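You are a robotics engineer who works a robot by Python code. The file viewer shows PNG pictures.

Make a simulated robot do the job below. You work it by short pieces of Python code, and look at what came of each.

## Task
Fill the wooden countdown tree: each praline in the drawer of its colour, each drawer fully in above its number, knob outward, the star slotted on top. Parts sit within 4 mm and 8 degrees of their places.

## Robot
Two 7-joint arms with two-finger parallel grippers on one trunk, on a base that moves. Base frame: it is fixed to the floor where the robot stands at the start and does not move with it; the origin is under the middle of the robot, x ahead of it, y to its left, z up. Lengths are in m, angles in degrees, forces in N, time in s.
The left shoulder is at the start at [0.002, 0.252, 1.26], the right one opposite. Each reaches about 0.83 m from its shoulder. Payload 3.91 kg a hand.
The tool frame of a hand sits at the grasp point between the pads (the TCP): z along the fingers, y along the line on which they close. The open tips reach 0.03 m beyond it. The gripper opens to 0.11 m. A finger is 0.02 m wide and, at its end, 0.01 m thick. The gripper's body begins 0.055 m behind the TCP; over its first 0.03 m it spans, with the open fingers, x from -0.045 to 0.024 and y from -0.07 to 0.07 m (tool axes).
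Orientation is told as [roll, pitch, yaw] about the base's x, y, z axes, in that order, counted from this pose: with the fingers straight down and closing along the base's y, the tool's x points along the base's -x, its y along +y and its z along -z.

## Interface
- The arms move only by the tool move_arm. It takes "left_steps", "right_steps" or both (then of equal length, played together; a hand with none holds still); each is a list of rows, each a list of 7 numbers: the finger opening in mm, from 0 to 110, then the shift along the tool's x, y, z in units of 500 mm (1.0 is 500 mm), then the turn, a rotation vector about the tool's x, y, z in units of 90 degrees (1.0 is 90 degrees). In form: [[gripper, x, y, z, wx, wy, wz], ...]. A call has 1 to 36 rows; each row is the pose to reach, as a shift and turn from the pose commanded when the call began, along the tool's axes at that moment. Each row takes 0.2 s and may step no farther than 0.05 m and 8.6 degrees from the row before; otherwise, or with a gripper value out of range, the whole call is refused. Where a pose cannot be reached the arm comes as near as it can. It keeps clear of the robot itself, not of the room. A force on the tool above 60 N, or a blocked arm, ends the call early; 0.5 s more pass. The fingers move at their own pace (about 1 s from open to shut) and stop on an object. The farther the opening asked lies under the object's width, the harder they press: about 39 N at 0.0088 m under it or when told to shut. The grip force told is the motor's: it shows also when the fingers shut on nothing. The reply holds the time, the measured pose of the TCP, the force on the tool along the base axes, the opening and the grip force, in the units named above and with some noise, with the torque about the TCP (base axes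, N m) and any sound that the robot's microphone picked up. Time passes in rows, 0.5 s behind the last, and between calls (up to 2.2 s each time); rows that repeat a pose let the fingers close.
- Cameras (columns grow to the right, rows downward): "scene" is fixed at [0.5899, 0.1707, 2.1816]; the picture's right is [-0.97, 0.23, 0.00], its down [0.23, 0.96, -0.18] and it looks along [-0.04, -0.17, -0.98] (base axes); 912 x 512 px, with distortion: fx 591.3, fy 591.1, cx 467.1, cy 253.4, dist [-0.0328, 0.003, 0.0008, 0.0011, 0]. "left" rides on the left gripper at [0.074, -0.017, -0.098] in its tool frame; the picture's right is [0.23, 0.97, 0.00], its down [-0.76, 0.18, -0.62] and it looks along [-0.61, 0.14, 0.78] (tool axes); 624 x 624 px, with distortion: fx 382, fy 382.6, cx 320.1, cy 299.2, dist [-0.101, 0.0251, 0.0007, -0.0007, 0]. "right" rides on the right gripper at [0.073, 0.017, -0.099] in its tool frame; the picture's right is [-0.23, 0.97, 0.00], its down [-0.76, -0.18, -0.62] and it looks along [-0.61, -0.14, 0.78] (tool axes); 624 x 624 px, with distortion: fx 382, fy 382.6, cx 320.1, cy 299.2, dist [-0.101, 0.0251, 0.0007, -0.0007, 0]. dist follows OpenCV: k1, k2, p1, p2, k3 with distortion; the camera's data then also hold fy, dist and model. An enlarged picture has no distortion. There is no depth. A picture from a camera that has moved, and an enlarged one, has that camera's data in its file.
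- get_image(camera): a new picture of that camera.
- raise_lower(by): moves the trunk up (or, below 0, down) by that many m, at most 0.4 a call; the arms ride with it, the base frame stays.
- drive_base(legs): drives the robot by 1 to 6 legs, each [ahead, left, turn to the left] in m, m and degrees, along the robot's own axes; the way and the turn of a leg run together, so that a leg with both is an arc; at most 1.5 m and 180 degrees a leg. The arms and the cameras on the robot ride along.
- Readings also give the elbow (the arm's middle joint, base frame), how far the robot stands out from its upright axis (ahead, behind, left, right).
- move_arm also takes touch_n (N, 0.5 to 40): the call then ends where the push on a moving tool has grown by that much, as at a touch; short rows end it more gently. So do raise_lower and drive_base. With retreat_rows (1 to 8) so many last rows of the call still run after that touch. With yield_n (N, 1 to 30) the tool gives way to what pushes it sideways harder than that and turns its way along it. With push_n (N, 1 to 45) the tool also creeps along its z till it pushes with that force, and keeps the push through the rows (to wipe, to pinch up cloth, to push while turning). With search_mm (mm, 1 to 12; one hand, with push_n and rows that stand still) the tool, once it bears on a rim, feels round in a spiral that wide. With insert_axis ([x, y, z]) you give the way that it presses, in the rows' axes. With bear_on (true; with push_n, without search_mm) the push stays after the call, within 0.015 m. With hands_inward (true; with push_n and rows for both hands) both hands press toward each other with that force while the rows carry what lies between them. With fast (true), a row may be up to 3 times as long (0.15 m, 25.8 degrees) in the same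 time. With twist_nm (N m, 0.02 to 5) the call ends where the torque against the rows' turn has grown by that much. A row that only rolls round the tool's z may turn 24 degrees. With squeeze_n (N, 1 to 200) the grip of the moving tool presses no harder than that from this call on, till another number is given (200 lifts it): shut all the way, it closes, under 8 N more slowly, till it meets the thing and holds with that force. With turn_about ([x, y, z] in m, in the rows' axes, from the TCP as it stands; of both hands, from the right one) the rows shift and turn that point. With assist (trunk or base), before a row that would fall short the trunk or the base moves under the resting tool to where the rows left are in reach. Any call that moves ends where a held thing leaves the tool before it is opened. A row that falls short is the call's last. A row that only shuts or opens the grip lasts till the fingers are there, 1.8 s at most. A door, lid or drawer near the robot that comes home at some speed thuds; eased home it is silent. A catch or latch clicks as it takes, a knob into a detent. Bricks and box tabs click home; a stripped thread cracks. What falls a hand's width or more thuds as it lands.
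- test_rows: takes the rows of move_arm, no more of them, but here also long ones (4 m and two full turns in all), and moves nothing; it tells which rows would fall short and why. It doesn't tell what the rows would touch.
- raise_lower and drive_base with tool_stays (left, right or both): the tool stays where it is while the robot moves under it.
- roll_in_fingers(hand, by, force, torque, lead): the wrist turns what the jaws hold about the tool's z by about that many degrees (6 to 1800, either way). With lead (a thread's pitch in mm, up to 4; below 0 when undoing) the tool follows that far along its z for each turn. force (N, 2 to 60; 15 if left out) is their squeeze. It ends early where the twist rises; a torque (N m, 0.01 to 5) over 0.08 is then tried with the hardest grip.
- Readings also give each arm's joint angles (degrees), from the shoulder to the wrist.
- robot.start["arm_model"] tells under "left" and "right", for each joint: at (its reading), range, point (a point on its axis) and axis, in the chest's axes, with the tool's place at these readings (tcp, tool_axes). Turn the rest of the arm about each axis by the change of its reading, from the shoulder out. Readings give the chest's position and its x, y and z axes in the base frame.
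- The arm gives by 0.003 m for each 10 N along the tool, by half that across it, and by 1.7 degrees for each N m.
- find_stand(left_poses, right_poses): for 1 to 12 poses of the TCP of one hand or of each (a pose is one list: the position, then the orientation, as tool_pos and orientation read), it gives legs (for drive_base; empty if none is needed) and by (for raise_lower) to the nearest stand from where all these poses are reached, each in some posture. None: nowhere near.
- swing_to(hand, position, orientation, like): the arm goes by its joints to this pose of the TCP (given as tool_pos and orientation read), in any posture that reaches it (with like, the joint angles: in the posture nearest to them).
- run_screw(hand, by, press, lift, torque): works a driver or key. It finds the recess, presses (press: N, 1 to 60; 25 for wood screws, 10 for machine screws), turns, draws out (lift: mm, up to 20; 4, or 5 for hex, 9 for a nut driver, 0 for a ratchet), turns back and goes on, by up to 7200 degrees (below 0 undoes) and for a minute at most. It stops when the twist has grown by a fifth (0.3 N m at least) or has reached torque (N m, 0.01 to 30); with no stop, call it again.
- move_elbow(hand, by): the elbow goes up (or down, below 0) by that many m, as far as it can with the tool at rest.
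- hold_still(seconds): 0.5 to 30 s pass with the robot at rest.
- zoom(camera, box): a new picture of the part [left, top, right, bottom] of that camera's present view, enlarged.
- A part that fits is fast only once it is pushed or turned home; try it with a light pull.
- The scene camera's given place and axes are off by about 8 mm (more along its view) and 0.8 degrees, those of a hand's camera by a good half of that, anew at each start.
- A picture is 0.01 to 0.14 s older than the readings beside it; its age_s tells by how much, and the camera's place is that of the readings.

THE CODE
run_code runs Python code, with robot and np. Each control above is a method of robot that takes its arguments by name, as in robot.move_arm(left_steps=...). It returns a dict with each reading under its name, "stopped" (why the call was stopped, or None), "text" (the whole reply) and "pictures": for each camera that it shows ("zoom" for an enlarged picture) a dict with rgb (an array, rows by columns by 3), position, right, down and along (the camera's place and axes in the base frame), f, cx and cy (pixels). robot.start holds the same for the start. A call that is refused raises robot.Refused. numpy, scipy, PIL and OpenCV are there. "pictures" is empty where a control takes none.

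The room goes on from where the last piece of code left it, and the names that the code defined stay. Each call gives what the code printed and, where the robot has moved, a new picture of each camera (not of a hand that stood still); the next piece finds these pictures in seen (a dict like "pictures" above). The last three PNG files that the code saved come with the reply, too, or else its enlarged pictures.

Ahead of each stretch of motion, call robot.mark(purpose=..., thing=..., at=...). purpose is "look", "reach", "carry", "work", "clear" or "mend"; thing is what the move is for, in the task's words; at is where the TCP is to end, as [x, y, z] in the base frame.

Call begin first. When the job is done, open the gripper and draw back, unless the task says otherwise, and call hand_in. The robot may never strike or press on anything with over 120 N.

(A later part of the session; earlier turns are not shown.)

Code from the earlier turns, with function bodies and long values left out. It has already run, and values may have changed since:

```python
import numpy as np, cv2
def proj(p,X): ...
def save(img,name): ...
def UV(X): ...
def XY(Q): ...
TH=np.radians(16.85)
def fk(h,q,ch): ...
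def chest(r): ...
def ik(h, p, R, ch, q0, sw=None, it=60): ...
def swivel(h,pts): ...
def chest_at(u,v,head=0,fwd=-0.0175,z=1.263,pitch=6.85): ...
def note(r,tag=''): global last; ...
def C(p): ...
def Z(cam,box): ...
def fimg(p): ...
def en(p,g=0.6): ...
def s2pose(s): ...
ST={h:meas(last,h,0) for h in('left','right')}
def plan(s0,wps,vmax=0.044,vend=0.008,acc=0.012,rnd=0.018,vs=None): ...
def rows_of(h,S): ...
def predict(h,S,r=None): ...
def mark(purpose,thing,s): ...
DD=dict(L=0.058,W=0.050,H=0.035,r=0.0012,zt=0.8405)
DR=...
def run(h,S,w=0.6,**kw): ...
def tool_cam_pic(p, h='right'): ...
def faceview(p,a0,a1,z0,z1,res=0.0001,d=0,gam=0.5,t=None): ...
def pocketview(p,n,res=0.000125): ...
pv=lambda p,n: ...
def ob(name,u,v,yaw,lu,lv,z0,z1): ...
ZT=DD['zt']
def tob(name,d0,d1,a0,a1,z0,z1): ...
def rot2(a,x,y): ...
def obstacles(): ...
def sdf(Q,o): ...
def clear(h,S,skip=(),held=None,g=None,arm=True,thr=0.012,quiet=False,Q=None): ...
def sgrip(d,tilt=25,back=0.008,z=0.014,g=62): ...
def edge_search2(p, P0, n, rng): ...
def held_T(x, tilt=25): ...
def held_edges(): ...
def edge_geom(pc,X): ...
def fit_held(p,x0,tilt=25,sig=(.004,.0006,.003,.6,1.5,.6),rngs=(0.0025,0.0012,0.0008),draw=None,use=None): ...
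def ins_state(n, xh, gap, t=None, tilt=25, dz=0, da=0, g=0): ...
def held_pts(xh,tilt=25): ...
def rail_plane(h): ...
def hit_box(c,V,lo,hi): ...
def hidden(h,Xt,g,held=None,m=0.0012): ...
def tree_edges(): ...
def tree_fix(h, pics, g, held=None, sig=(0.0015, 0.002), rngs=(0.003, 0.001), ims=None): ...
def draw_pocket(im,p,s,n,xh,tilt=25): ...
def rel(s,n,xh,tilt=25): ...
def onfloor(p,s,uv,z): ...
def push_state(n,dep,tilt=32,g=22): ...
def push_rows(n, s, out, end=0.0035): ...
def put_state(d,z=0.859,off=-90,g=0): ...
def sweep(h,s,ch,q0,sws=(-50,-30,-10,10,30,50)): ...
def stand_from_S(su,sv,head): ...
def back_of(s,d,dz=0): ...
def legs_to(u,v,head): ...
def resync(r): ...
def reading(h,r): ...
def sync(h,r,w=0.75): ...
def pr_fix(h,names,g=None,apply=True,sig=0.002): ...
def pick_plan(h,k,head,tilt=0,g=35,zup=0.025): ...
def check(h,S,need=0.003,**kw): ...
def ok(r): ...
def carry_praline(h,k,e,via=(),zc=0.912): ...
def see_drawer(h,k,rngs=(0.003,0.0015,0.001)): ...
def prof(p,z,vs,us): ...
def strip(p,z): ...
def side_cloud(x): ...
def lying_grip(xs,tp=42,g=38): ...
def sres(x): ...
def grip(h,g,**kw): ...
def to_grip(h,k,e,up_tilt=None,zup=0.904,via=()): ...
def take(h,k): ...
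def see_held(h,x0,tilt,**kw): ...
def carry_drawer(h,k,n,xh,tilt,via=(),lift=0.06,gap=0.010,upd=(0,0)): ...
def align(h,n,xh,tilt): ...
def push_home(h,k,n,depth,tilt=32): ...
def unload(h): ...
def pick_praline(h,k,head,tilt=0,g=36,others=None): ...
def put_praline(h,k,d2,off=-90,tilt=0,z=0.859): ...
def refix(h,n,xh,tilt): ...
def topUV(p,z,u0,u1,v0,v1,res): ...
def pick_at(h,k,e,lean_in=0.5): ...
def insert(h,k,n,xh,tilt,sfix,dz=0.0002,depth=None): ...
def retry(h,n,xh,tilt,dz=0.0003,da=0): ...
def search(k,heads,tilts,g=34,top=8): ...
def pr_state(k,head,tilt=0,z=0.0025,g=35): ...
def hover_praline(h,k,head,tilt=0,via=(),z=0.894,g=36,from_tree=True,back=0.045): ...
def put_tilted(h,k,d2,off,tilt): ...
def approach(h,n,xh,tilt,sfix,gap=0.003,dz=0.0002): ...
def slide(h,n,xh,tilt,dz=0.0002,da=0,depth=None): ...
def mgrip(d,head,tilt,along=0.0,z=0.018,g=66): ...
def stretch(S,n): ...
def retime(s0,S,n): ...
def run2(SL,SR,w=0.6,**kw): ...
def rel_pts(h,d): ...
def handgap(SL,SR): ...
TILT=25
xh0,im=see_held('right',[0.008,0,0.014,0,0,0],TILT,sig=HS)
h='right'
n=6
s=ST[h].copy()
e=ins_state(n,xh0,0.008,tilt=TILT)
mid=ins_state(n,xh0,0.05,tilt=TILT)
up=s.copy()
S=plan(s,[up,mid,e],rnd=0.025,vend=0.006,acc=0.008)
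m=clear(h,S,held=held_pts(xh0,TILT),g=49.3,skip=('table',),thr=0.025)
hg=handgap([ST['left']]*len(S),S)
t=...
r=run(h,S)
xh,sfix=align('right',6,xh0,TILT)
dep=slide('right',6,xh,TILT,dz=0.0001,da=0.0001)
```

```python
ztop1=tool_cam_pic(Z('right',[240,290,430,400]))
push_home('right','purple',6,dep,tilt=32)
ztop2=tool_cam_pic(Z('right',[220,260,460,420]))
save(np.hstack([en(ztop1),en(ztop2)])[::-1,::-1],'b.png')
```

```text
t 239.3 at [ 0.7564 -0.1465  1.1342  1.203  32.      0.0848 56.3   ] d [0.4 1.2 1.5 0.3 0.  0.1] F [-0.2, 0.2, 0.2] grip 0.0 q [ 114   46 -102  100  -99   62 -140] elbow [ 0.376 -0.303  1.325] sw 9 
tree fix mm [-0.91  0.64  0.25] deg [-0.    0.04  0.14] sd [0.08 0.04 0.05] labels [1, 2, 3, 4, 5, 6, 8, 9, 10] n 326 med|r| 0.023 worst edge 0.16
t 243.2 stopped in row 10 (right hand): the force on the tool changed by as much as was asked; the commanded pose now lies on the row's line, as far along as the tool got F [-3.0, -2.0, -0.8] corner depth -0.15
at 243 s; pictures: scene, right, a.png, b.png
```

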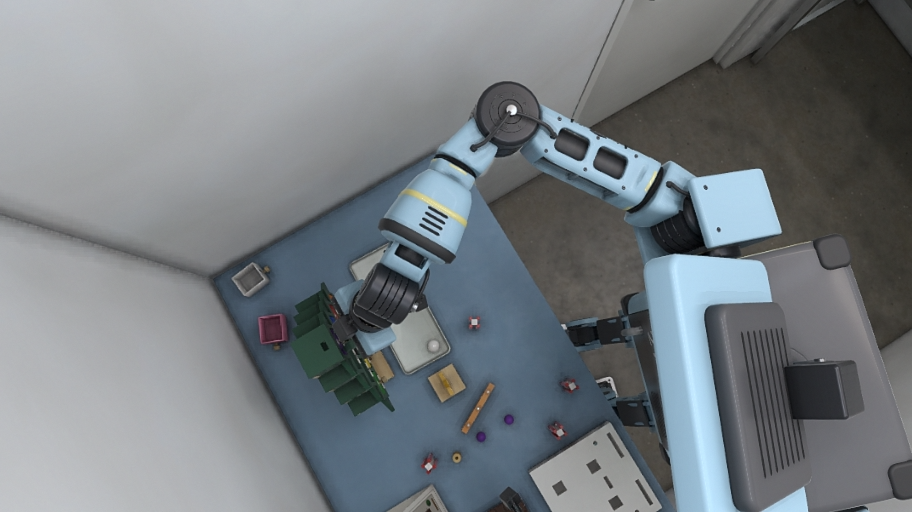

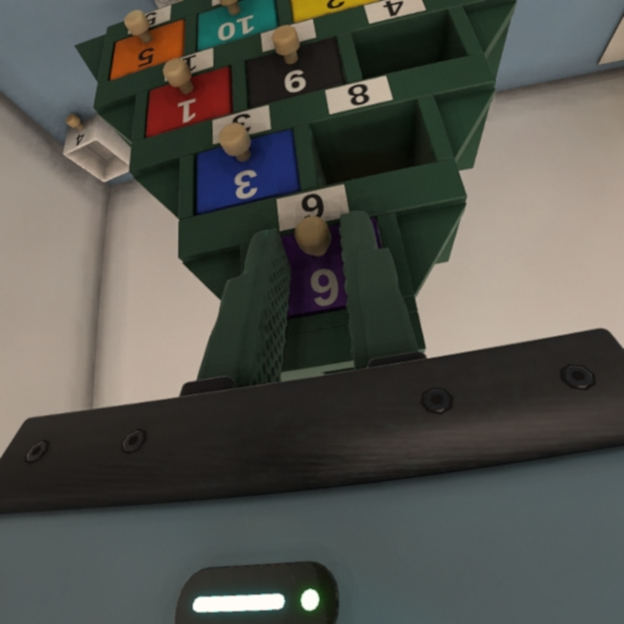

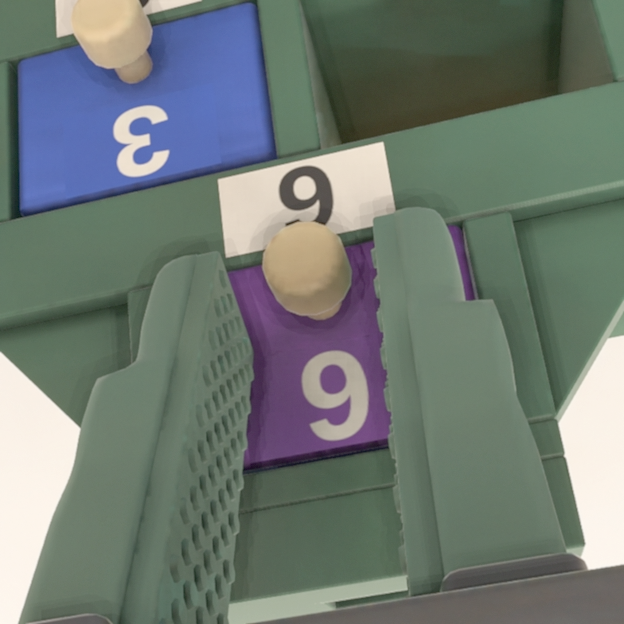

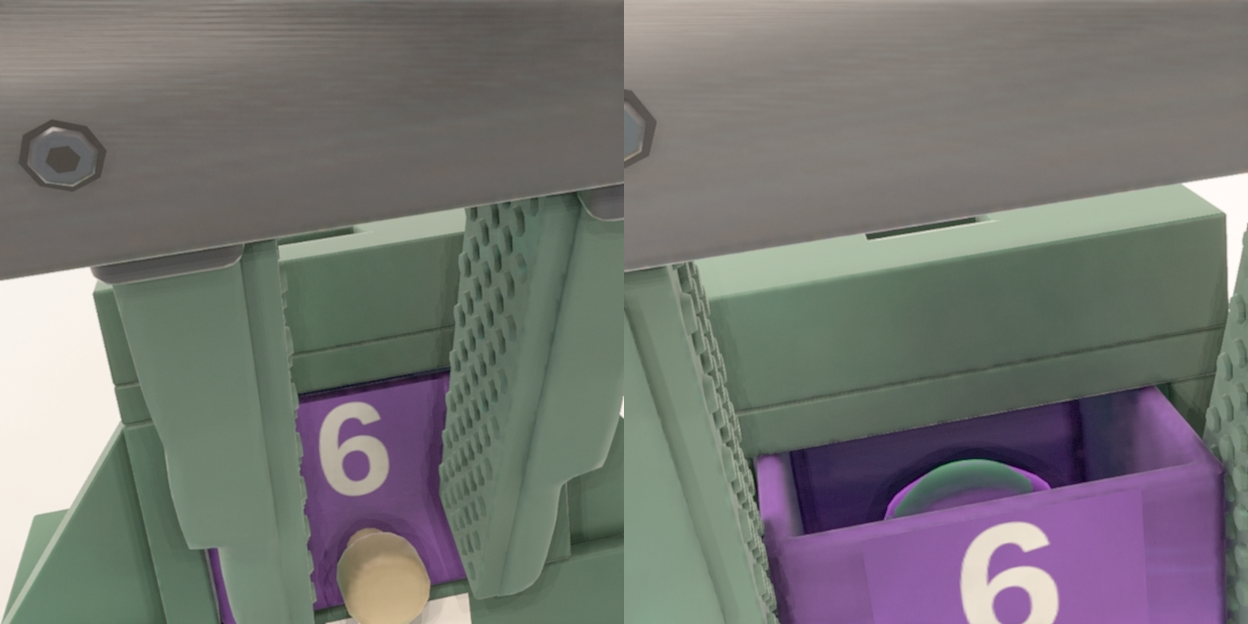

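```python
b=search('white',range(-130,20,10),[10,15,20],top=20)
import contextlib
@contextlib.contextmanager
def fake(ch,q,h='right'):
    global last
    old=last;last=dict(old);last['chest position']=list(ch[0]);last['chest axes']=ch[1].T.tolist();last[h+'_joint angles']=list(q)
    try: yield
    finally: last=old
bx,by,bh=last['robot x, y, heading'];print(UV([bx,by,0]),bh-np.degrees(TH))
dW=DR['white'];dP=DR['pink']
def put_t(d,off,tilt):
    e=put_state(d,0.8843-0.0255*np.cos(np.radians(tilt))+0.0097*abs(np.sin(np.radians(tilt)))+0.0006,off,30);e[4]=tilt;e[:2]+=rot2(e[3],0.003*tilt/15,0);return e
KP={'wput20':put_t(dW,-90,20),'pink':mgrip(dP,dP[2],-20,-0.004,0.02,64),'wside':sgrip(np.array([0.92,-0.383,-15]),27,0.0085,0.014)}
for st in([0.262,0.14,38],[0.275,0.125,30],[0.288,0.125,25]):
    ch=chest_at(*st,fwd=-0.016,z=1.262,pitch=7.3);q0=[70,40,-100,45,-90,70,-60];print('STAND',st,UV(fk('right',q0,ch)[2][1]).round(3))
    for k,s in KP.items():
        for sw in(0,30):
            q,er=ik('right',*s2pose(s),ch,q0,sw)
            print(k,sw,q.round(0),round(er,4),UV(fk('right',q,ch)[2][3]).round(3),end=' ')
            with fake(ch,q):clear('right',s,Q=[q],skip=('table','Dwhite','Kwhite','Dpink'),thr=0.03)
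```

```text
white [(3.3, -110, 20), (2.4, -100, 20), (2.2, -110, 15), (1.9, -100, 15), (1.6, -90, 20), (1.6, -90, 15), (1.6, -90, 10), (1.5, -120, 15), (1.1, -120, 10), (1.0, -120, 20), (0.9, -100, 10), (0.7, -110, 10), (0.2, -80, 10), (0.1, -80, 20), (0.1, -80, 15), (0.0, -60, 10), (-0.2, 10, 20), (-0.2, -60, 15), (-0.3, -60, 20), (-0.4, -70, 10)]
[0.271  0.2144 0.    ] -16.75
STAND [0.262, 0.14, 38] [ 0.42  -0.056  1.259]
wput20 0 [  11.   73.  -11.   46. -118.   71.  -95.] 0.0 [ 0.644 -0.284  1.161] clear: [('fore-wing21', 16.0, 0), ('fore-wing20', 17.3, 0), ('fore-wing22', 18.2, 0), ('fore-row1', 18.3, 0), ('fore-wing13', 22.8, 0), ('fore-wing23', 23.0, 0), ('fore-wing30', 25.5, 0), ('fore-wing12', 28.2, 0), ('fore-row2', 29.7, 0)]
wput20 30 [ 47.  82. -74.  46. -92.  59. -91.] 0.0 [ 0.664 -0.279  1.207] clear: [('fore-row1', 22.8, 0), ('fore-wing22', 25.3, 0), ('fore-wing30', 26.1, 0), ('fore-wing21', 26.5, 0), ('fore-wing23', 26.7, 0), ('fore-wing20', 29.2, 0), ('fore-row2', 29.7, 0)]
pink 0 [  4.  74.  -4.  47. -77.  69. -80.] 0.0 [ 0.636 -0.293  1.163] clear: [('body-row0', 26.3, 0), ('fing-foot', 27.6, 0), ('fore-wing21', 28.1, 0), ('fore-wing20', 28.2, 0), ('fing-Kpink', 29.5, 0)]
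pink 30 [ 36.  84. -63.  47. -47.  59. -86.] 0.0 [ 0.656 -0.288  1.211] clear: [('body-row0', 26.3, 0), ('fing-foot', 27.6, 0), ('fing-Kpink', 29.5, 0)]
wside 0 [ -48.   58.   45.   81. -119.   49. -151.] 0.0 [ 0.51  -0.36   1.153] clear: [('cam-wing00', 10.0, 0), ('cam-wing01', 18.9, 0), ('cam-wing02', 27.8, 0)]
wside 30 [  99.  109. -128.   81. -106.   30. -139.] 0.0 [ 0.553 -0.362  1.239] clear: [('cam-wing00', 10.0, 0), ('cam-wing01', 18.9, 0), ('cam-wing02', 27.8, 0)]
STAND [0.275, 0.125, 30] [ 0.404 -0.091  1.259]
wput20 0 [  44.   69.  -45.   47. -118.   72.  -91.] 0.0 [ 0.642 -0.305  1.161] clear: [('fore-row1', 23.7, 0), ('fore-wing20', 23.9, 0), ('fore-wing21', 24.8, 0), ('fore-wing22', 27.7, 0), ('fore-wing13', 28.7, 0)]
wput20 30 [  77.   72. -105.   47.  -92.   60.  -88.] 0.0 [ 0.661 -0.299  1.208] clear: [('fore-row1', 27.1, 0)]
pink 0 [ 39.  71. -40.  48. -78.  68. -76.] 0.0 [ 0.633 -0.315  1.163] clear: [('body-row0', 26.3, 0), ('fing-foot', 27.6, 0), ('fing-Kpink', 29.5, 0)]
pink 30 [  77.   75. -104.   48.  -47.   57.  -82.] 0.0 [ 0.653 -0.31   1.212] clear: [('body-row0', 26.3, 0), ('fing-foot', 27.6, 0), ('fing-Kpink', 29.5, 0)]
wside 0 [ -33.   67.   27.   84. -122.   51. -144.] 0.0 [ 0.512 -0.389  1.153] clear: [('cam-wing00', 10.0, 0), ('upper-wallR', 11.9, 0), ('fore-wallR', 11.9, 0), ('cam-wing01', 18.9, 0), ('cam-wing02', 27.8, 0)]
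wside 30 [  99.   97. -129.   84. -111.   32. -131.] 0.0 [ 0.557 -0.388  1.24 ] clear: [('cam-wing00', 10.0, 0), ('fore-wallR', 12.6, 0), ('upper-wallR', 12.6, 0), ('cam-wing01', 18.9, 0), ('cam-wing02', 27.8, 0)]
STAND [0.288, 0.125, 25] [ 0.398 -0.102  1.259]
wput20 0 [  55.   65.  -58.   46. -118.   72.  -90.] 0.0 [ 0.642 -0.308  1.161] clear: [('fore-row1', 24.4, 0), ('fore-wing20', 25.1, 0), ('fore-wing21', 26.3, 0), ('fore-wing22', 29.3, 0), ('fore-wing13', 29.7, 0)]
wput20 30 [  82.   66. -110.   46.  -92.   61.  -87.] 0.0 [ 0.66  -0.302  1.207] clear: [('fore-row1', 27.7, 0)]
pink 0 [ 52.  67. -54.  47. -77.  68. -75.] 0.0 [ 0.632 -0.319  1.163] clear: [('body-row0', 26.3, 0), ('fing-foot', 27.6, 0), ('fing-Kpink', 29.5, 0)]
pink 30 [  82.   68. -110.   47.  -47.   57.  -81.] 0.0 [ 0.652 -0.313  1.211] clear: [('body-row0', 26.3, 0), ('fing-foot', 27.6, 0), ('fing-Kpink', 29.5, 0)]
wside 0 [ -19.   71.   12.   84. -123.   51. -143.] 0.0 [ 0.513 -0.397  1.153] clear: [('fore-wallR', 4.3, 0), ('upper-wallR', 4.3, 0), ('cam-wing00', 10.0, 0), ('cam-wing01', 18.9, 0), ('cam-wing02', 27.8, 0)]
wside 30 [  84.   90. -114.   84. -112.   32. -128.] 0.0007 [ 0.559 -0.394  1.242] clear: [('fore-wallR', 6.4, 0), ('upper-wallR', 6.4, 0), ('cam-wing00', 10.0, 0), ('cam-wing01', 18.9, 0), ('cam-wing02', 27.8, 0)]
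at 243 s; pictures: none, as the robot has not moved
```

```python
print(clear('right',pr_state('white',-110,20,g=32),arm=False,skip=('Pwhite','table'),thr=0.02))
res=[]
for du in(0,-0.015,-0.03):
  for dv in(0.005,0.015,0.025):
    for ph in(0,-5,-10,-15):
        d=np.array([dW[0]+du,dW[1]+dv,ph]);s=sgrip(d,27,0.0085,0.014);s2=s.copy();s2[2]+=0.04
        res.append((round(1000*float(clear('right',np.array([s,s2]),arm=False,quiet=True,skip=('table','Dwhite','Kwhite'))),1),du,dv,ph))
print(sorted(res)[::-1][:14])
```

```text
clear: [('fing-rimF', 3.3, 0), ('fing-rimL', 7.4, 0), ('body-star', 14.2, 0)]
0.00325476864913479
[(32.0, -0.015, 0.025, 0), (29.1, 0, 0.025, 0), (25.7, -0.03, 0.015, -5), (25.6, -0.015, 0.015, -5), (25.4, 0, 0.015, -5), (24.4, -0.03, 0.015, -10), (22.2, -0.03, 0.015, 0), (22.1, -0.015, 0.025, -5), (22.0, -0.015, 0.015, 0), (22.0, -0.03, 0.025, 0), (21.9, 0, 0.015, 0), (20.5, -0.03, 0.025, -5), (19.9, -0.03, 0.005, -15), (19.7, -0.03, 0.005, -10)]
at 243 s; pictures: none, as the robot has not moved
```

```python
for ph in(8.7,0,-5,-10,-15,-20):
  for tl in(27,):
    d=np.array([dW[0],dW[1],ph]);s=sgrip(d,tl,0.0085,0.014,g=60);s2=s.copy();s2[2]+=0.04
    print(ph,tl,end=' ');clear('right',np.array([s,s2]),arm=False,skip=('table','Dwhite','Kwhite'),thr=0.025)
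# wall position from the scene: table/wall corner line
p=Z('scene',[190,130,470,330]);im=en(p).copy();pc=C(p)
for u in np.arange(0.45,1.05,0.05):
    for z,col in((0.848,(255,0,0)),):
        q=proj(pc,XY([u,-0.465+(u-0.6)*0.0105,z]))[0];cv2.circle(im,tuple(np.round(q).astype(int).tolist()),2,col,-1)
for v in np.arange(-0.45,-0.2,0.05):
    q=proj(pc,XY([1.037-v*0.0105,v,0.848]))[0];cv2.circle(im,tuple(np.round(q).astype(int).tolist()),2,(255,0,0),-1)
save(cv2.resize(im,None,fx=1.6,fy=1.6),'a.png')
```

```text
8.7 27 clear: [('body-wallR', -7.6, 0), ('wrist-wallR', -3.2, 0), ('fing-wallR', 9.1, 0)]
0 27 clear: [('body-wallR', 6.9, 0), ('wrist-wallR', 17.4, 0), ('fing-wallR', 18.5, 0)]
-5 27 clear: [('body-wallR', 10.4, 0), ('fing-wallR', 20.7, 0)]
-10 27 clear: [('body-wallR', 14.4, 0), ('fing-wallR', 23.2, 0)]
-15 27 clear: [('cam-wing00', 12.3, 0), ('body-wallR', 18.7, 0), ('cam-wing01', 20.3, 0)]
-20 27 clear: [('cam-wing00', -2.0, 0), ('cam-wing01', 6.4, 0), ('cam-wing02', 17.1, 1), ('cam-wing03', 23.1, 1), ('body-wallR', 23.4, 0)]
at 243 s; pictures: a.png
```

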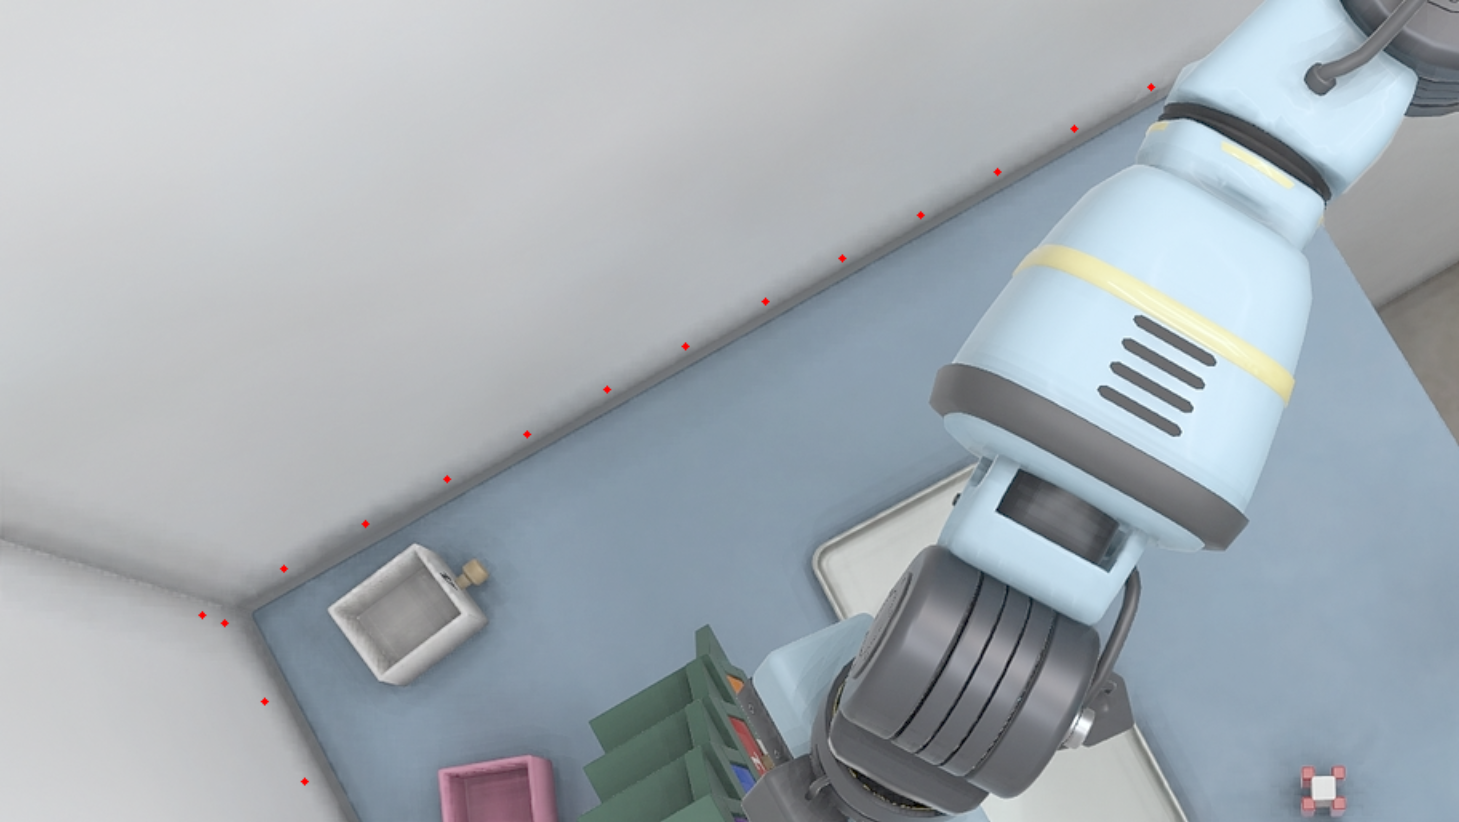

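```python
ph=tool_cam_pic(Z('right',[20,130,220,410]));ps=Z('scene',[0,180,260,330])
def st(p):
    g=p['rgb'].astype(float).mean(2);lo,hi=np.percentile(g,[15,98]);return np.clip((g-lo)/(hi-lo)*255,0,255).astype(np.uint8)
a=np.dstack([st(ph)]*3).copy();b=np.dstack([st(ps)]*3).copy()
for im,p in((a,C(ph)),(b,C(ps))):
    for z in np.arange(0.85,1.4,0.04):
        q=proj(p,XY([1.0418,-0.4604,z]))[0];cv2.circle(im,tuple(np.round(q).astype(int).tolist()),2,(255,0,0),-1)
save(a,'a.png');save(b,'b.png')
```

```text
at 243 s; pictures: a.png, b.png
```

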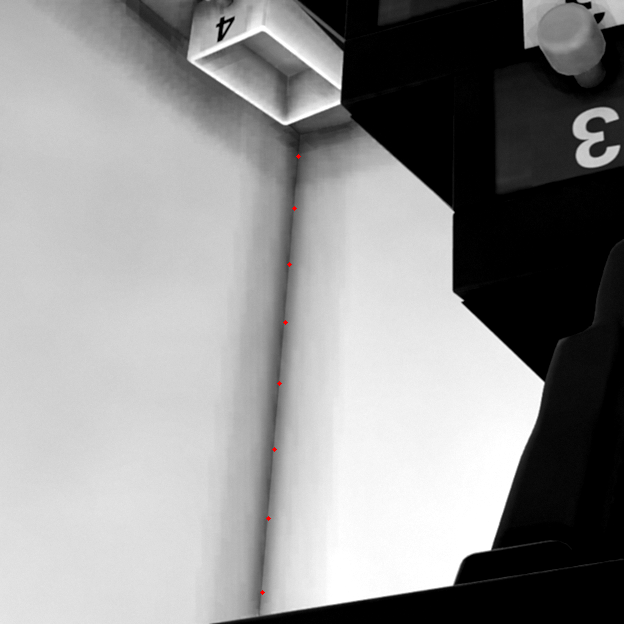

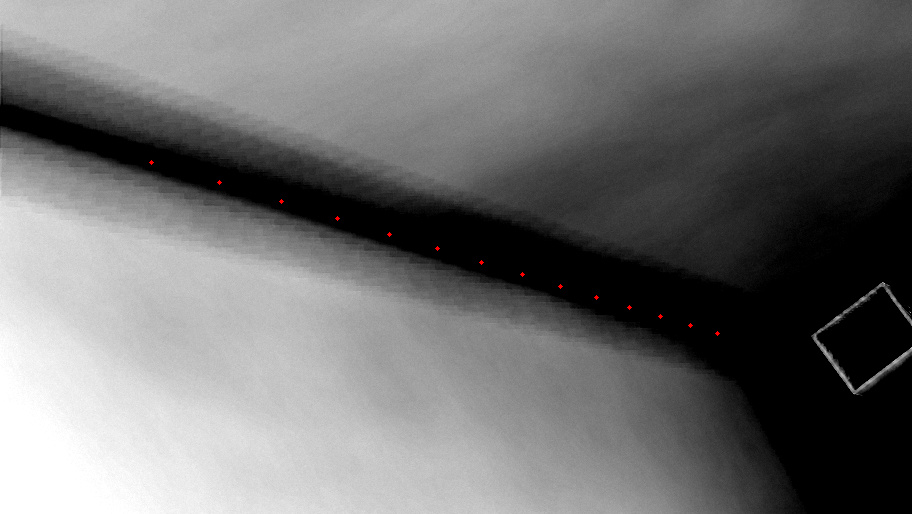

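```python
def sim(S,ch,q,label,held=None,g=None,skip=(),thr=0.025,h='right'):
    with fake(ch,q,h):
        print(label,end=': ');Q=predict(h,S);clear(h,S,Q=Q,held=held,g=g,skip=('table',)+tuple(skip),thr=thr)
    d=np.abs(np.diff(np.vstack([q,Q]),axis=0)).max(0).round(0);print('    max step',d,'range',Q.min(0).round(0),Q.max(0).round(0),'sw',round(swivel(h,fk(h,Q[-1],ch)[2])))
    return Q[-1]
def simturn(h,s,q,st0,st1,n=12):
    out=[]
    for t in np.linspace(0,1,n+1)[1:]:
        ch=chest_at(*(np.array(st0)+(np.array(st1)-st0)*t),fwd=-0.016,z=1.262,pitch=7.3);q,er=ik(h,*s2pose(s),ch,q,None,20);out.append((q.round(0),UV(fk(h,q,ch)[2][3]).round(3),round(er,4)))
    for o in out[2::3]:print('  turn',h,*o)
    return q,ch
A2=[0.271,0.2144,-16.75];B2=[0.283,0.155,30]
ch=chest(last);q=np.array(last['right_joint angles']);s=ST['right'].copy()
eW=pr_state('white',-110,20,g=32);aW=eW.copy();aW[2]=0.90
S=plan(s,[back_of(s,0.05),np.array([0.66,-0.09,1.0,-90,22,0,32]),aW,eW]);q=sim(S,ch,q,'to praline',skip=('Pwhite',))
T0=np.array([0.73,-0.35,0.95,-81,20,0,0]);up=eW.copy();up[2]=0.93
q=sim(plan(eW,[up,T0]),ch,q,'to T0',g=26,skip=('Pwhite',))
q,chB=simturn('right',T0,q,A2,B2);ql,_=simturn('left',ST['left'],np.array(last['left_joint angles']),A2,B2)
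eP=put_t(dW,-90,20);a=eP.copy();a[2]=0.93
q=sim(plan(T0,[np.array([0.83,-0.385,0.99,-81,20,0,0]),a,eP]),chB,q,'to white',g=26,skip=('Dwhite','Kwhite'))
s=eP.copy();s[3]-=22;up=s.copy();up[2]=0.925;eK=mgrip(dP,dP[2],-20,-0.004,0.02,64);aK=eK.copy();aK[2]=0.92
q=sim(plan(eP,[s,up,aK,eK]),chB,q,'to pink',skip=('Dwhite','Kwhite','Dpink'))
dN=np.array([0.60,-0.27,-15]);eN=mgrip(dN,dN[2],-20,-0.004,0.02,0);aN=eN.copy();aN[2]=0.93;up=eK.copy();up[2]=0.93;up[1]-=0.01
q=sim(plan(eK,[up,np.array([0.92,-0.35,0.99,-80,-5,0,0]),np.array([0.80,-0.375,0.99,-35,0,0,0]),aN,eN]),chB,q,'pink out',g=50,skip=('Dpink','Kpink'))
eS=sgrip(np.array([*dW[:2],-11]),27,0.0085,0.014,60);aS=eS.copy();aS[2]=0.91;up=eN.copy();up[2]=0.93
q=sim(plan(eN,[up,np.array([0.78,-0.385,0.93,-8,20,0,60]),aS,eS]),chB,q,'to white side',g=60,skip=('Dwhite','Kwhite','Dpink','Kpink'))
T1=np.array([0.72,-0.34,0.99,-5,27,0,0]);aS[2]=0.92
q=sim(plan(eS,[aS,np.array([0.80,-0.385,0.96,-7,27,0,0]),T1]),chB,q,'white out',g=50,skip=('Dwhite','Kwhite','Dpink','Kpink'))
q,ch=simturn('right',T1,q,B2,A2)
q=sim(plan(T1,[ins_state(4,xh0,0.06,tilt=27),ins_state(4,xh0,-0.03,tilt=27)]),ch,q,'to 4',g=50)
```

```text
to praline: rows 19 pred q [  87.   18. -109.   81. -104.   85.  -19.] elbow [ 0.486 -0.193  1.192] min v,z -0.314 1.192 err 0.0
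clear: [('fing-rimF', 3.3, 18), ('fing-TKpurple', 4.0, 0), ('fing-rimL', 7.4, 18), ('body-star', 14.2, 18), ('fing-row3', 16.7, 0), ('fing-wing32', 16.7, 0), ('fing-wing31', 17.4, 0), ('fing-wing33', 19.1, 0), ('body-startip', 20.1, 18), ('fing-star', 21.6, 18), ('fing-row2', 24.3, 0)]
    max step [ 4.  4.  1.  7.  4.  4. 11.] range [  87.   18. -109.   81. -109.   62. -141.] [ 115.   48. -102.  110.  -98.   94.  -19.] sw 12
to T0: rows 11 pred q [  96.   37. -108.   62. -102.   73.  -86.] elbow [ 0.422 -0.279  1.243] min v,z -0.28 1.201 err 0.0
clear: [('body-TKblue', 9.4, 6), ('body-TKred', 9.5, 6), ('body-TKblack', 13.7, 5), ('fing-rimL', 16.4, 0), ('fing-rimF', 16.5, 0), ('body-wing11', 19.9, 8), ('body-wing12', 20.0, 8), ('wrist-TKblue', 20.1, 6), ('wrist-TKpurple', 20.3, 6), ('body-wing13', 20.7, 8), ('body-wing20', 21.0, 8), ('body-row1', 21.3, 8)]
    max step [ 3.  4.  1.  5.  2.  3. 10.] range [  89.   19. -109.   62. -104.   73.  -86.] [  97.   37. -107.   87. -100.   91.  -19.] sw 16
  turn right [  99.   58. -111.   82. -106.   75.  -75.] [ 0.432 -0.336  1.256] 0.0
  turn right [ 102.   78. -113.   97. -111.   78.  -69.] [ 0.442 -0.372  1.256] 0.0
  turn right [ 103.   99. -113.  108. -115.   81.  -66.] [ 0.446 -0.391  1.245] 0.0
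  turn right [ 102.  119. -111.  117. -119.   83.  -67.] [ 0.445 -0.393  1.238] 0.0
  turn left [102.  32. -98. 114. -93. 101. -14.] [0.609 0.576 1.277] 0.0
  turn left [101.  21. -98. 105. -95.  99. -23.] [0.56  0.564 1.277] 0.0
  turn left [101.  10. -98.  96. -97.  98. -33.] [0.511 0.542 1.277] 0.0
  turn left [101.  -1. -97.  86. -98.  96. -43.] [0.465 0.512 1.276] 0.0
to white: rows 10 pred q [  84.   72. -121.   43.  -82.   56.  -93.] elbow [ 0.67  -0.269  1.216] min v,z -0.392 1.216 err 0.0
clear: [('cam-wing21', -1.5, 2), ('cam-wing22', -1.2, 2), ('cam-wing20', 4.5, 2), ('cam-row1', 4.9, 4), ('fore-wallR', 9.4, 0), ('upper-wallR', 9.4, 0), ('cam-wing13', 9.9, 1), ('cam-row2', 10.7, 1), ('cam-wing23', 13.4, 2), ('cam-wing12', 18.6, 1), ('fore-row1', 21.9, 9), ('fore-wing30', 22.6, 9)]
    max step [ 6.  9.  4. 15.  9.  7.  5.] range [  84.   72. -121.   43. -118.   56.  -93.] [ 105.  118. -107.  114.  -82.   85.  -68.] sw 40
to pink: rows 13 pred q [  80.   75. -112.   45.  -40.   58.  -89.] elbow [ 0.659 -0.282  1.215] min v,z -0.299 1.187 err 0.0
clear: [('fore-wing30', -8.7, 3), ('fore-wing31', -8.6, 3), ('fore-row2', -5.8, 3), ('fore-wing32', -4.6, 3), ('fore-wing23', -3.7, 3), ('fore-wing22', 1.7, 3), ('fore-wing33', 3.1, 3), ('fore-wing21', 8.4, 3), ('fore-row3', 11.0, 3), ('fore-row1', 11.2, 3), ('fore-wing20', 18.0, 3), ('cam-wallB', 20.2, 5)]
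    max step [12.  6.  4. 12.  8.  4.  5.] range [  78.   62. -123.   22.  -81.   57.  -91.] [  94.   80. -112.   50.  -40.   71.  -78.] sw 36
pink out: rows 20 pred q [ 103.  123. -128.  116.  -95.   77. -141.] elbow [ 0.421 -0.394  1.226] min v,z -0.394 1.224 err 0.0
clear: [('upper-wallR', 7.5, 15), ('fore-wallR', 7.5, 15), ('fing-rimF', 18.6, 19)]
    max step [6. 5. 6. 7. 7. 6. 7.] range [  83.   77. -128.   47.  -95.   59. -141.] [ 108.  127. -104.  120.  -43.   88.  -84.] sw 18
to white side: rows 13 pred q [ 117.   95. -147.   70.  -89.   29. -158.] elbow [ 0.574 -0.352  1.231] min v,z -0.394 1.202 err 0.0005
clear: [('upper-wallR', 7.7, 1), ('fore-wallR', 7.7, 1), ('body-wallR', 15.2, 12), ('fing-wallR', 23.8, 12), ('cam-wing00', 24.7, 12)]
    max step [6. 7. 9. 9. 6. 7. 4.] range [ 101.   95. -147.   70. -108.   29. -160.] [ 124.  128. -112.  121.  -89.   85. -141.] sw 31
white out: rows 9 pred q [ 107.  143. -106.  125. -112.   62. -158.] elbow [ 0.316 -0.377  1.208] min v,z -0.39 1.199 err 0.0
clear: [('upper-wallR', 11.9, 4), ('fore-wallR', 11.9, 4), ('body-wallR', 15.2, 0)]
    max step [ 3.  8.  9. 10.  7.  7.  1.] range [ 107.   99. -142.   72. -112.   34. -160.] [ 119.  143. -106.  125.  -94.   62. -158.] sw -2
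  turn right [ 112.  122. -111.  119. -112.   62. -154.] [ 0.32  -0.396  1.211] 0.0
  turn right [ 115.  100. -118.  110. -109.   57. -152.] [ 0.323 -0.398  1.237] 0.0
  turn right [ 113.   77. -121.   98. -101.   49. -154.] [ 0.327 -0.378  1.271] 0.0
  turn right [ 107.   56. -118.   82.  -89.   45. -164.] [ 0.327 -0.337  1.281] 0.0
to 4: rows 10 pred q [ 110.   33. -115.   96. -103.   51. -129.] elbow [ 0.433 -0.264  1.311] min v,z -0.338 1.285 err 0.0
clear: [('fing-wing12', 9.4, 9), ('fing-row1', 9.4, 9), ('fing-wing11', 11.3, 9), ('fing-wing13', 12.2, 9), ('fing-TKblack', 17.0, 9), ('body-wing30', 17.1, 9), ('body-row2', 17.1, 9), ('body-row3', 17.1, 9), ('body-wing31', 17.1, 9), ('fing-row2', 17.2, 9), ('fing-wing20', 18.5, 9), ('body-wing23', 20.9, 9)]
    max step [2. 5. 1. 9. 5. 2. 8.] range [ 108.   33. -120.   86. -112.   45. -160.] [ 113.   56. -115.  114.  -92.   54. -119.] sw 20
at 243 s; pictures: none, as the robot has not moved
```

```python
B2=[0.272,0.163,37]
ch=chest(last);q=np.array(last['right_joint angles']);s=ST['right'].copy()
T0=np.array([0.70,-0.325,1.01,-100,0,0,64])
S0_=plan(s,[back_of(s,0.05),np.array([0.69,-0.23,1.08,-45,18,0,64]),T0]);S0_[:,6]=64;S0_[:2,6]=22
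q=sim(S0_,ch,q,'to T0')
q,chB=simturn('right',T0,q,A2,B2);ql,_=simturn('left',ST['left'],np.array(last['left_joint angles']),A2,B2)
eK=mgrip(dP,dP[2],-22,-0.002,0.02,64);aK=eK.copy();aK[2]=0.912;aK[1]-=0.006
c1=np.array([0.80,-0.36,1.02,-108,0,0,64]);c2=np.array([0.915,-0.335,0.975,-110,-10,0,64])
q=sim(plan(T0,[c1,c2,aK,eK]),chB,q,'to pink',g=64,skip=('Dpink','Kpink'),thr=0.03)
dN=np.array([0.585,-0.315,-20]);eN=mgrip(dN,dN[2],-22,-0.002,0.02,0);aN=eN.copy();aN[2]=0.91
q=sim(plan(eK,[aK,c2,c1,np.array([0.68,-0.32,0.98,-65,-10,0,0]),aN,eN]),chB,q,'pink out',g=50,skip=('Dpink','Kpink'),thr=0.03)
eF=np.array([dW[0],dW[1],ZT+0.023,dW[2]-90,16,0,72]);aF=eF.copy();aF[2]=0.915;up=eN.copy();up[2]=0.93
c3=np.array([0.69,-0.35,0.98,-50,0,0,72]);c4=np.array([0.80,-0.39,1.0,-75,10,0,72]);c5=np.array([0.91,-0.395,0.96,-81,14,0,72])
q=sim(plan(eN,[up,c3,c4,c5,aF,eF]),chB,q,'to white',g=72,skip=('Dpink','Kpink'),thr=0.03)
T1=np.array([0.72,-0.35,1.0,-85,16,0,0])
q=sim(plan(eF,[aF,c5,c4,T1]),chB,q,'white out',g=58,skip=('Dwhite','Kwhite','Dpink','Kpink'),thr=0.03)
q,ch=simturn('right',T1,q,B2,A2)
```

```text
to T0: rows 17 pred q [ 102.   43. -105.   62.  -81.   81.  -79.] elbow [ 0.395 -0.3    1.272] min v,z -0.315 1.272 err 0.0
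clear: [('fing-TKpurple', 4.0, 0), ('fing-wing32', 17.0, 0), ('fing-row3', 17.0, 0), ('fing-wing31', 17.8, 0), ('fing-wing33', 19.4, 0), ('fing-row2', 24.6, 0)]
    max step [2. 4. 1. 7. 2. 3. 7.] range [ 102.   43. -107.   62. -101.   62. -141.] [ 115.   49. -102.  105.  -81.   82.  -79.] sw 12
  turn right [ 106.   68. -108.   83.  -85.   81.  -69.] [ 0.396 -0.355  1.275] 0.0
  turn right [ 111.   92. -108.   98.  -91.   85.  -63.] [ 0.398 -0.383  1.255] 0.0
  turn right [ 112.  116. -103.  108.  -96.   92.  -63.] [ 0.397 -0.385  1.223] 0.0
  turn right [109. 138. -97. 114. -98.  95. -67.] [ 0.395 -0.365  1.208] 0.0
  turn left [101.  30. -98. 112. -94. 100. -15.] [0.6   0.574 1.277] 0.0
  turn left [101.  16. -98. 100. -95.  99. -27.] [0.542 0.557 1.277] 0.0
  turn left [101.   2. -97.  88. -97.  97. -38.] [0.486 0.527 1.276] 0.0
  turn left [100. -11. -97.  75. -99.  95. -51.] [0.436 0.485 1.273] 0.0
to pink: rows 11 pred q [  96.   80. -147.   43.  -13.   56. -102.] elbow [ 0.679 -0.253  1.232] min v,z -0.367 1.209 err 0.0
clear: [('body-row0', 26.3, 10), ('fing-foot', 28.1, 10), ('fore-wing30', 28.1, 10)]
    max step [11.  8. 15. 11. 25.  9. 10.] range [  96.   80. -147.   43.  -98.   56. -102.] [122. 136. -97. 111. -13.  95. -66.] sw 57
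pink out: rows 21 pred q [ 114.  144. -123.  107. -101.   93. -154.] elbow [ 0.368 -0.352  1.169] min v,z -0.362 1.169 err 0.0
clear: [('body-row0', 27.1, 0), ('fing-rimF', 27.6, 20)]
    max step [13.  8. 13. 11. 27. 10. 11.] range [ 103.   83. -147.   45. -101.   57. -154.] [126. 145. -99. 111. -22.  98. -67.] sw 3
to white: rows 17 pred q [  97.   79. -147.   42.  -60.   51. -103.] elbow [ 0.685 -0.246  1.235] min v,z -0.362 1.176 err 0.0
clear: [('fing-Kwhite', 3.3, 16), ('fing-Dwhite', 7.0, 15), ('fore-wing30', 22.7, 16), ('fore-wing31', 23.2, 16), ('fore-wing32', 24.5, 16), ('fore-row2', 25.3, 16), ('fore-wing23', 27.4, 16), ('fore-wing33', 28.8, 16), ('cam-row1', 29.3, 12), ('fore-wing22', 29.9, 16)]
    max step [11. 11. 14. 12. 20. 12.  7.] range [  97.   79. -147.   42. -111.   51. -153.] [ 123.  145. -101.  112.  -60.   99.  -95.] sw 55
white out: rows 10 pred q [ 124.  137. -104.  117. -122.  106.  -82.] elbow [ 0.419 -0.352  1.151] min v,z -0.353 1.151 err 0.0
clear: [('cam-wing30', 28.0, 7), ('cam-wing23', 28.3, 7), ('cam-row1', 28.6, 3)]
    max step [14. 12. 13. 11. 22. 14.  7.] range [ 105.   82. -147.   45. -122.   54. -101.] [ 132.  137. -104.  117.  -68.  106.  -82.] sw -19
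  turn right [ 132.  115. -119.  110. -118.  101.  -76.] [ 0.42  -0.375  1.181] 0.0
  turn right [ 134.   86. -136.   99. -105.   85.  -71.] [ 0.424 -0.376  1.267] 0.0
  turn right [ 122.   58. -135.   84.  -91.   71.  -75.] [ 0.429 -0.333  1.319] 0.0
  turn right [ 111.   35. -128.   63.  -82.   69.  -86.] [ 0.422 -0.275  1.308] 0.0
at 243 s; pictures: none, as the robot has not moved
```

```python
B2=[0.288,0.170,28]
ch=chest(last);q=np.array(last['right_joint angles']);s=ST['right'].copy()
T0=np.array([0.715,-0.335,1.01,-100,0,0,64])
S0_=plan(s,[back_of(s,0.05),np.array([0.69,-0.23,1.08,-45,18,0,64]),T0]);S0_[:,6]=64;S0_[:2,6]=22
q=sim(S0_,ch,q,'to T0')
q,chB=simturn('right',T0,q,A2,B2);print(UV(fk('right',q,chB)[2][1]))
q=sim(plan(T0,[c1,c2,aK,eK]),chB,q,'to pink',g=64,skip=('Dpink','Kpink'),thr=0.035)
for sw in(-30,-15,0,30,60):
    qq,er=ik('right',*s2pose(eK),chB,[60,60,-70,40,-70,60,-80],sw);print('   ',sw,qq.round(0),round(er,4),end=' ')
    with fake(chB,qq):clear('right',eK,Q=[qq],skip=('table','Dpink','Kpink'),thr=0.03)
dN=np.array([0.585,-0.30,-15]);eN=mgrip(dN,dN[2],-22,-0.002,0.02,0);aN=eN.copy();aN[2]=0.91
q=sim(plan(eK,[aK,c2,c1,np.array([0.68,-0.31,0.98,-65,-10,0,0]),aN,eN]),chB,q,'pink out',g=50,skip=('Dpink','Kpink'),thr=0.03)
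def pinch(d,tilt=30,g=22,along=0.004,z=0.0185):
    c=d[:2]+rot2(d[2],along,0.0232);return np.array([c[0],c[1],ZT+z,d[2],tilt,0,g])
eF=pinch(dW);aF=eF.copy();aF[2]=0.905;aF[:2]+=rot2(dW[2],-0.012,0);up=eN.copy();up[2]=0.93
c3=np.array([0.70,-0.345,0.95,-8,0,0,22]);c4=np.array([0.81,-0.372,0.95,0,20,0,22])
q=sim(plan(eN,[up,c3,c4,aF,eF]),chB,q,'to white',g=22,skip=('Dpink','Kpink'),thr=0.035)
T1=np.array([0.75,-0.355,0.97,-15,25,0,0]);aF2=aF.copy();aF2[2]=0.92
q=sim(plan(eF,[aF2,c4,T1]),chB,q,'white out',g=4,skip=('Dwhite','Kwhite','Dpink','Kpink'),thr=0.035)
q,ch=simturn('right',T1,q,B2,A2)
```

```text
to T0: rows 17 pred q [ 101.   39. -105.   54.  -80.   82.  -83.] elbow [ 0.412 -0.288  1.269] min v,z -0.315 1.269 err 0.0
clear: [('fing-TKpurple', 4.0, 0), ('fing-wing32', 17.0, 0), ('fing-row3', 17.0, 0), ('fing-wing31', 17.8, 0), ('fing-wing33', 19.4, 0), ('fing-row2', 24.6, 0)]
    max step [2. 4. 1. 7. 2. 3. 7.] range [ 101.   39. -107.   54. -101.   62. -141.] [ 115.   49. -102.  105.  -80.   82.  -83.] sw 12
  turn right [ 105.   62. -107.   75.  -84.   81.  -73.] [ 0.41  -0.343  1.275] 0.0
  turn right [ 109.   83. -108.   91.  -89.   83.  -67.] [ 0.411 -0.376  1.265] 0.0
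  turn right [ 111.  104. -106.  102.  -94.   89.  -64.] [ 0.411 -0.389  1.239] 0.0
  turn right [ 111.  124. -100.  110.  -97.   93.  -66.] [ 0.41  -0.382  1.217] 0.0
[ 0.4097 -0.0507  1.2595]
to pink: rows 10 pred q [  83.   71. -123.   38.  -28.   60.  -96.] elbow [ 0.663 -0.263  1.212] min v,z -0.382 1.212 err 0.0
clear: [('fore-wallR', 19.8, 0), ('upper-wallR', 19.8, 0), ('body-row0', 26.3, 9), ('fing-foot', 28.1, 9), ('fore-wing30', 29.2, 9), ('fing-row0', 32.0, 6)]
    max step [ 9.  9.  7. 12. 16.  7.  7.] range [  83.   71. -124.   38.  -96.   60.  -96.] [ 114.  121. -101.  106.  -28.   93.  -64.] sw 43
    -30 [  34.   61.   -7.   38. -102.   81.  -86.] 0.0 clear: [('fore-wing20', 8.4, 0), ('fore-wing21', 10.1, 0), ('fore-row1', 11.2, 0), ('fore-wing13', 13.0, 0), ('fore-wing22', 14.0, 0), ('fore-wing12', 17.7, 0), ('fore-wing23', 21.0, 0), ('fore-wing30', 24.9, 0), ('fore-wing11', 25.4, 0), ('body-row0', 26.3, 0), ('fing-foot', 28.1, 0), ('fore-row2', 29.0, 0)]
    -15 [ 37.  65. -23.  38. -88.  76. -85.] 0.0 clear: [('fore-wing20', 16.5, 0), ('fore-wing21', 17.1, 0), ('fore-row1', 19.1, 0), ('fore-wing22', 20.5, 0), ('fore-wing13', 21.8, 0), ('fore-wing23', 26.0, 0), ('body-row0', 26.3, 0), ('fore-wing12', 26.8, 0), ('fing-foot', 28.1, 0), ('fore-wing30', 29.6, 0)]
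    0 [ 44.  69. -44.  38. -73.  71. -86.] 0.0 clear: [('fore-wing21', 22.9, 0), ('fore-wing20', 23.6, 0), ('fore-wing22', 25.5, 0), ('fore-row1', 25.9, 0), ('body-row0', 26.3, 0), ('fing-foot', 28.1, 0), ('fore-wing23', 29.5, 0), ('fore-wing13', 29.6, 0)]
    30 [ 71.  72. -98.  38. -43.  62. -92.] 0.0 clear: [('body-row0', 26.3, 0), ('fing-foot', 28.1, 0)]
    60 [  94.   67. -147.   38.   -9.   58. -103.] 0.0092 clear: [('fore-wing30', 24.0, 0), ('body-row0', 26.3, 0), ('fore-wing31', 26.4, 0), ('fore-row2', 27.1, 0), ('fore-wing23', 27.4, 0), ('fing-foot', 28.1, 0), ('fore-wing22', 28.5, 0), ('fore-wing32', 29.6, 0)]
pink out: rows 21 pred q [ 118.  131. -130.  110. -101.   93. -151.] elbow [ 0.374 -0.371  1.169] min v,z -0.374 1.168 err 0.0
clear: [('body-row0', 27.1, 0), ('upper-wallR', 27.4, 8), ('fore-wallR', 27.4, 8)]
    max step [12. 10.  7. 12. 16.  9.  8.] range [  88.   73. -130.   41. -101.   60. -151.] [ 127.  133. -108.  114.  -32.   99.  -66.] sw 3
to white: rows 13 pred q [ 167.  112. -147.   59.  -91.   51. -172.] elbow [ 0.544 -0.335  1.146] min v,z -0.374 1.146 err 0.24
clear: [('fing-Dwhite', -17.7, 12), ('fore-wallR', -16.8, 12), ('body-wallR', 17.1, 10), ('fing-Kwhite', 18.0, 12), ('wrist-wallR', 20.9, 10), ('upper-wallR', 27.2, 8)]
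    max step [17.  8. 17. 10. 13. 12.  5.] range [ 115.  103. -147.   59. -108.   41. -172.] [ 167.  132. -113.  115.  -77.   99. -150.] sw -20
white out: rows 9 pred q [ 109.  133. -109.  117. -115.   62. -147.] elbow [ 0.358 -0.377  1.209] min v,z -0.382 1.143 err 0.1918
clear: [('fore-wallR', -5.8, 0), ('body-wallR', 16.8, 1), ('wrist-wallR', 20.3, 1), ('upper-wallR', 20.4, 5)]
    max step [21.  6. 13.  9.  5.  5.  9.] range [ 109.  109. -147.   62. -115.   49. -172.] [ 165.  133. -109.  117.  -93.   62. -147.] sw 0
  turn right [ 113.  112. -116.  110. -114.   61. -143.] [ 0.361 -0.391  1.219] 0.0
  turn right [ 114.   90. -122.  101. -109.   54. -141.] [ 0.368 -0.387  1.251] 0.0
  turn right [ 110.   68. -123.   88.  -99.   48. -145.] [ 0.372 -0.36   1.276] 0.0
  turn right [ 104.   48. -118.   71.  -88.   46. -156.] [ 0.369 -0.317  1.272] 0.0
at 243 s; pictures: none, as the robot has not moved
```

```python
q=np.array([118,131,-130,110,-101,93,-151.]);q,_=ik('right',*s2pose(eN),chB,q)
def pinch(d,tilt=14,g=20,z=0.0235):
    c=d[:2]+rot2(d[2],-DD['L']/2+0.0016,0)+rot2(d[2]-90,0.002,0);return np.array([c[0],c[1],ZT+z,d[2]-90,tilt,0,g])
eF=pinch(dW);aF=eF.copy();aF[2]=0.905;up=eN.copy();up[2]=0.93
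c3=np.array([0.69,-0.35,0.98,-55,0,0,20]);c4=np.array([0.80,-0.395,0.99,-78,10,0,20]);c5=np.array([0.90,-0.40,0.95,-81,13,0,20])
q=sim(plan(eN,[up,c3,c4,c5,aF,eF]),chB,q,'to white',g=20,skip=('Dpink','Kpink','Dwhite'),thr=0.035)
T1=np.array([0.71,-0.35,0.99,-85,14,0,0])
q=sim(plan(eF,[aF,c5,c4,T1]),chB,q,'white out',g=4,skip=('Dwhite','Kwhite','Dpink','Kpink'),thr=0.035)
q,ch=simturn('right',T1,q,B2,A2)
print(robot.test_rows(right_steps=rows_of('right',S0_))['text'],legs_to(*B2))
```

```text
to white: rows 17 pred q [ 100.   73. -144.   47.  -66.   52. -101.] elbow [ 0.657 -0.275  1.241] min v,z -0.375 1.173 err 0.0
clear: [('fing-Kwhite', 3.2, 16), ('upper-wallR', 26.5, 9), ('fore-wallR', 26.5, 9), ('body-wallR', 30.1, 16), ('cam-row1', 31.5, 12)]
    max step [11. 12. 11. 12. 14. 11.  7.] range [ 100.   73. -145.   47. -110.   52. -151.] [ 127.  134. -107.  115.  -66.  101.  -93.] sw 49
white out: rows 9 pred q [ 136.  130. -115.  116. -123.  108.  -82.] elbow [ 0.412 -0.359  1.131] min v,z -0.363 1.131 err 0.0
clear: [('body-wallR', 30.2, 0), ('cam-row1', 30.2, 2), ('cam-wing23', 31.5, 6), ('cam-wing22', 33.2, 6), ('cam-wing30', 33.5, 6)]
    max step [17. 14. 11. 12. 16. 15.  6.] range [ 106.   75. -146.   50. -123.   55.  -99.] [ 143.  130. -115.  116.  -70.  108.  -82.] sw -23
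  turn right [ 145.  109. -134.  109. -117.  100.  -76.] [ 0.409 -0.38   1.179] 0.0
  turn right [ 138.   78. -147.   98.  -98.   76.  -71.] [ 0.42  -0.371  1.295] 0.0
  turn right [ 123.   55. -141.   83.  -85.   66.  -77.] [ 0.425 -0.326  1.33 ] 0.0
  turn right [ 113.   36. -133.   65.  -77.   66.  -87.] [ 0.418 -0.277  1.315] 0.0
every row is in reach [[0.012601246062921312, -0.04581383200445929, 44.75]]
at 243 s; pictures: scene
```

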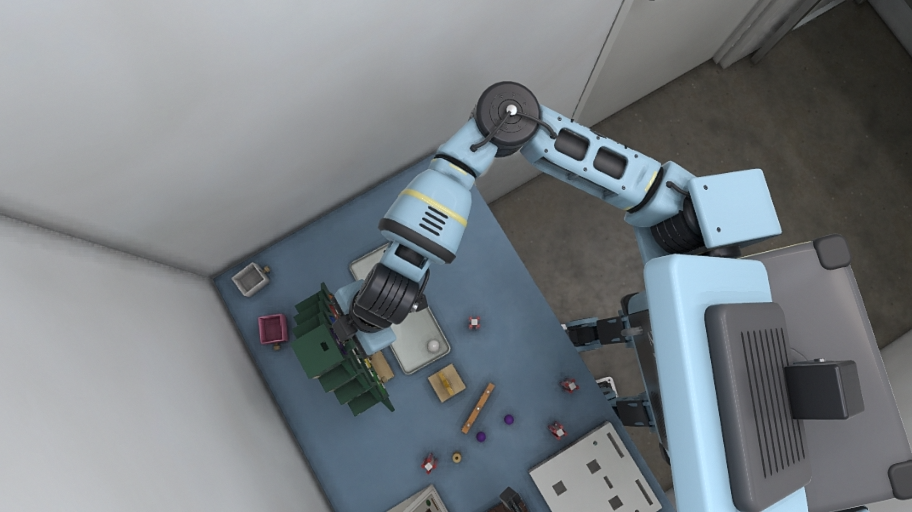

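```python
unload('right');s=ST['right'].copy()
S=plan(s,[back_of(s,0.05),np.array([0.69,-0.23,1.08,-45,18,0,64]),T0],vend=0.012);S[:,6]=64;S[0,6]=22
check('right',S,0.003);mark('reach','pink drawer',eK);r=run('right',S);ok(r)
print(r['stands out'],r['right_elbow'],r['robot x, y, heading'])
def legs_path(stands):
    x,y,hd=last['robot x, y, heading'];out=[]
    for u,v,head in stands:
        t=XY([u,v,0])[:2];turn=np.degrees(TH)+head-hd;l=rot2(-(hd+turn/2),*(t-[x,y]));k=1 if abs(turn)<1e-3 else np.radians(turn)/2/np.sin(np.radians(turn)/2)
        out.append([float(l[0]*k),float(l[1]*k),float(turn)]);x,y,hd=t[0],t[1],hd+turn
    return out
B2=[0.288,0.173,28];LG=legs_path([[0.283,0.204,13],B2]);print(LG)
```

```text
rows 17 pred q [ 101.   39. -105.   54.  -80.   82.  -83.] elbow [ 0.412 -0.288  1.269] min v,z -0.315 1.269 err 0.0
clear: [('fing-TKpurple', 4.0, 0)]
t 247.1 at [   0.7153   -0.3348    1.0115 -100.05     -0.        0.4      63.3   ] d [ 0.3  0.2  1.5 -0.  -0.   0.4] F [0.3, -0.5, 0.2] grip 0.1 q [ 100   40 -102   54  -82   83  -83] elbow [ 0.409 -0.292  1.268] sw 10 
[0.641, 0.28, 0.528, 0.511] [0.4757, -0.1606, 1.268] [0.1972, 0.2837, 0.1]
[[0.012503560854972964, -0.010071654961364791, 29.75], [-0.00619073215289035, -0.030875974507932676, 15.0]]
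at 247 s; pictures: scene, right
```

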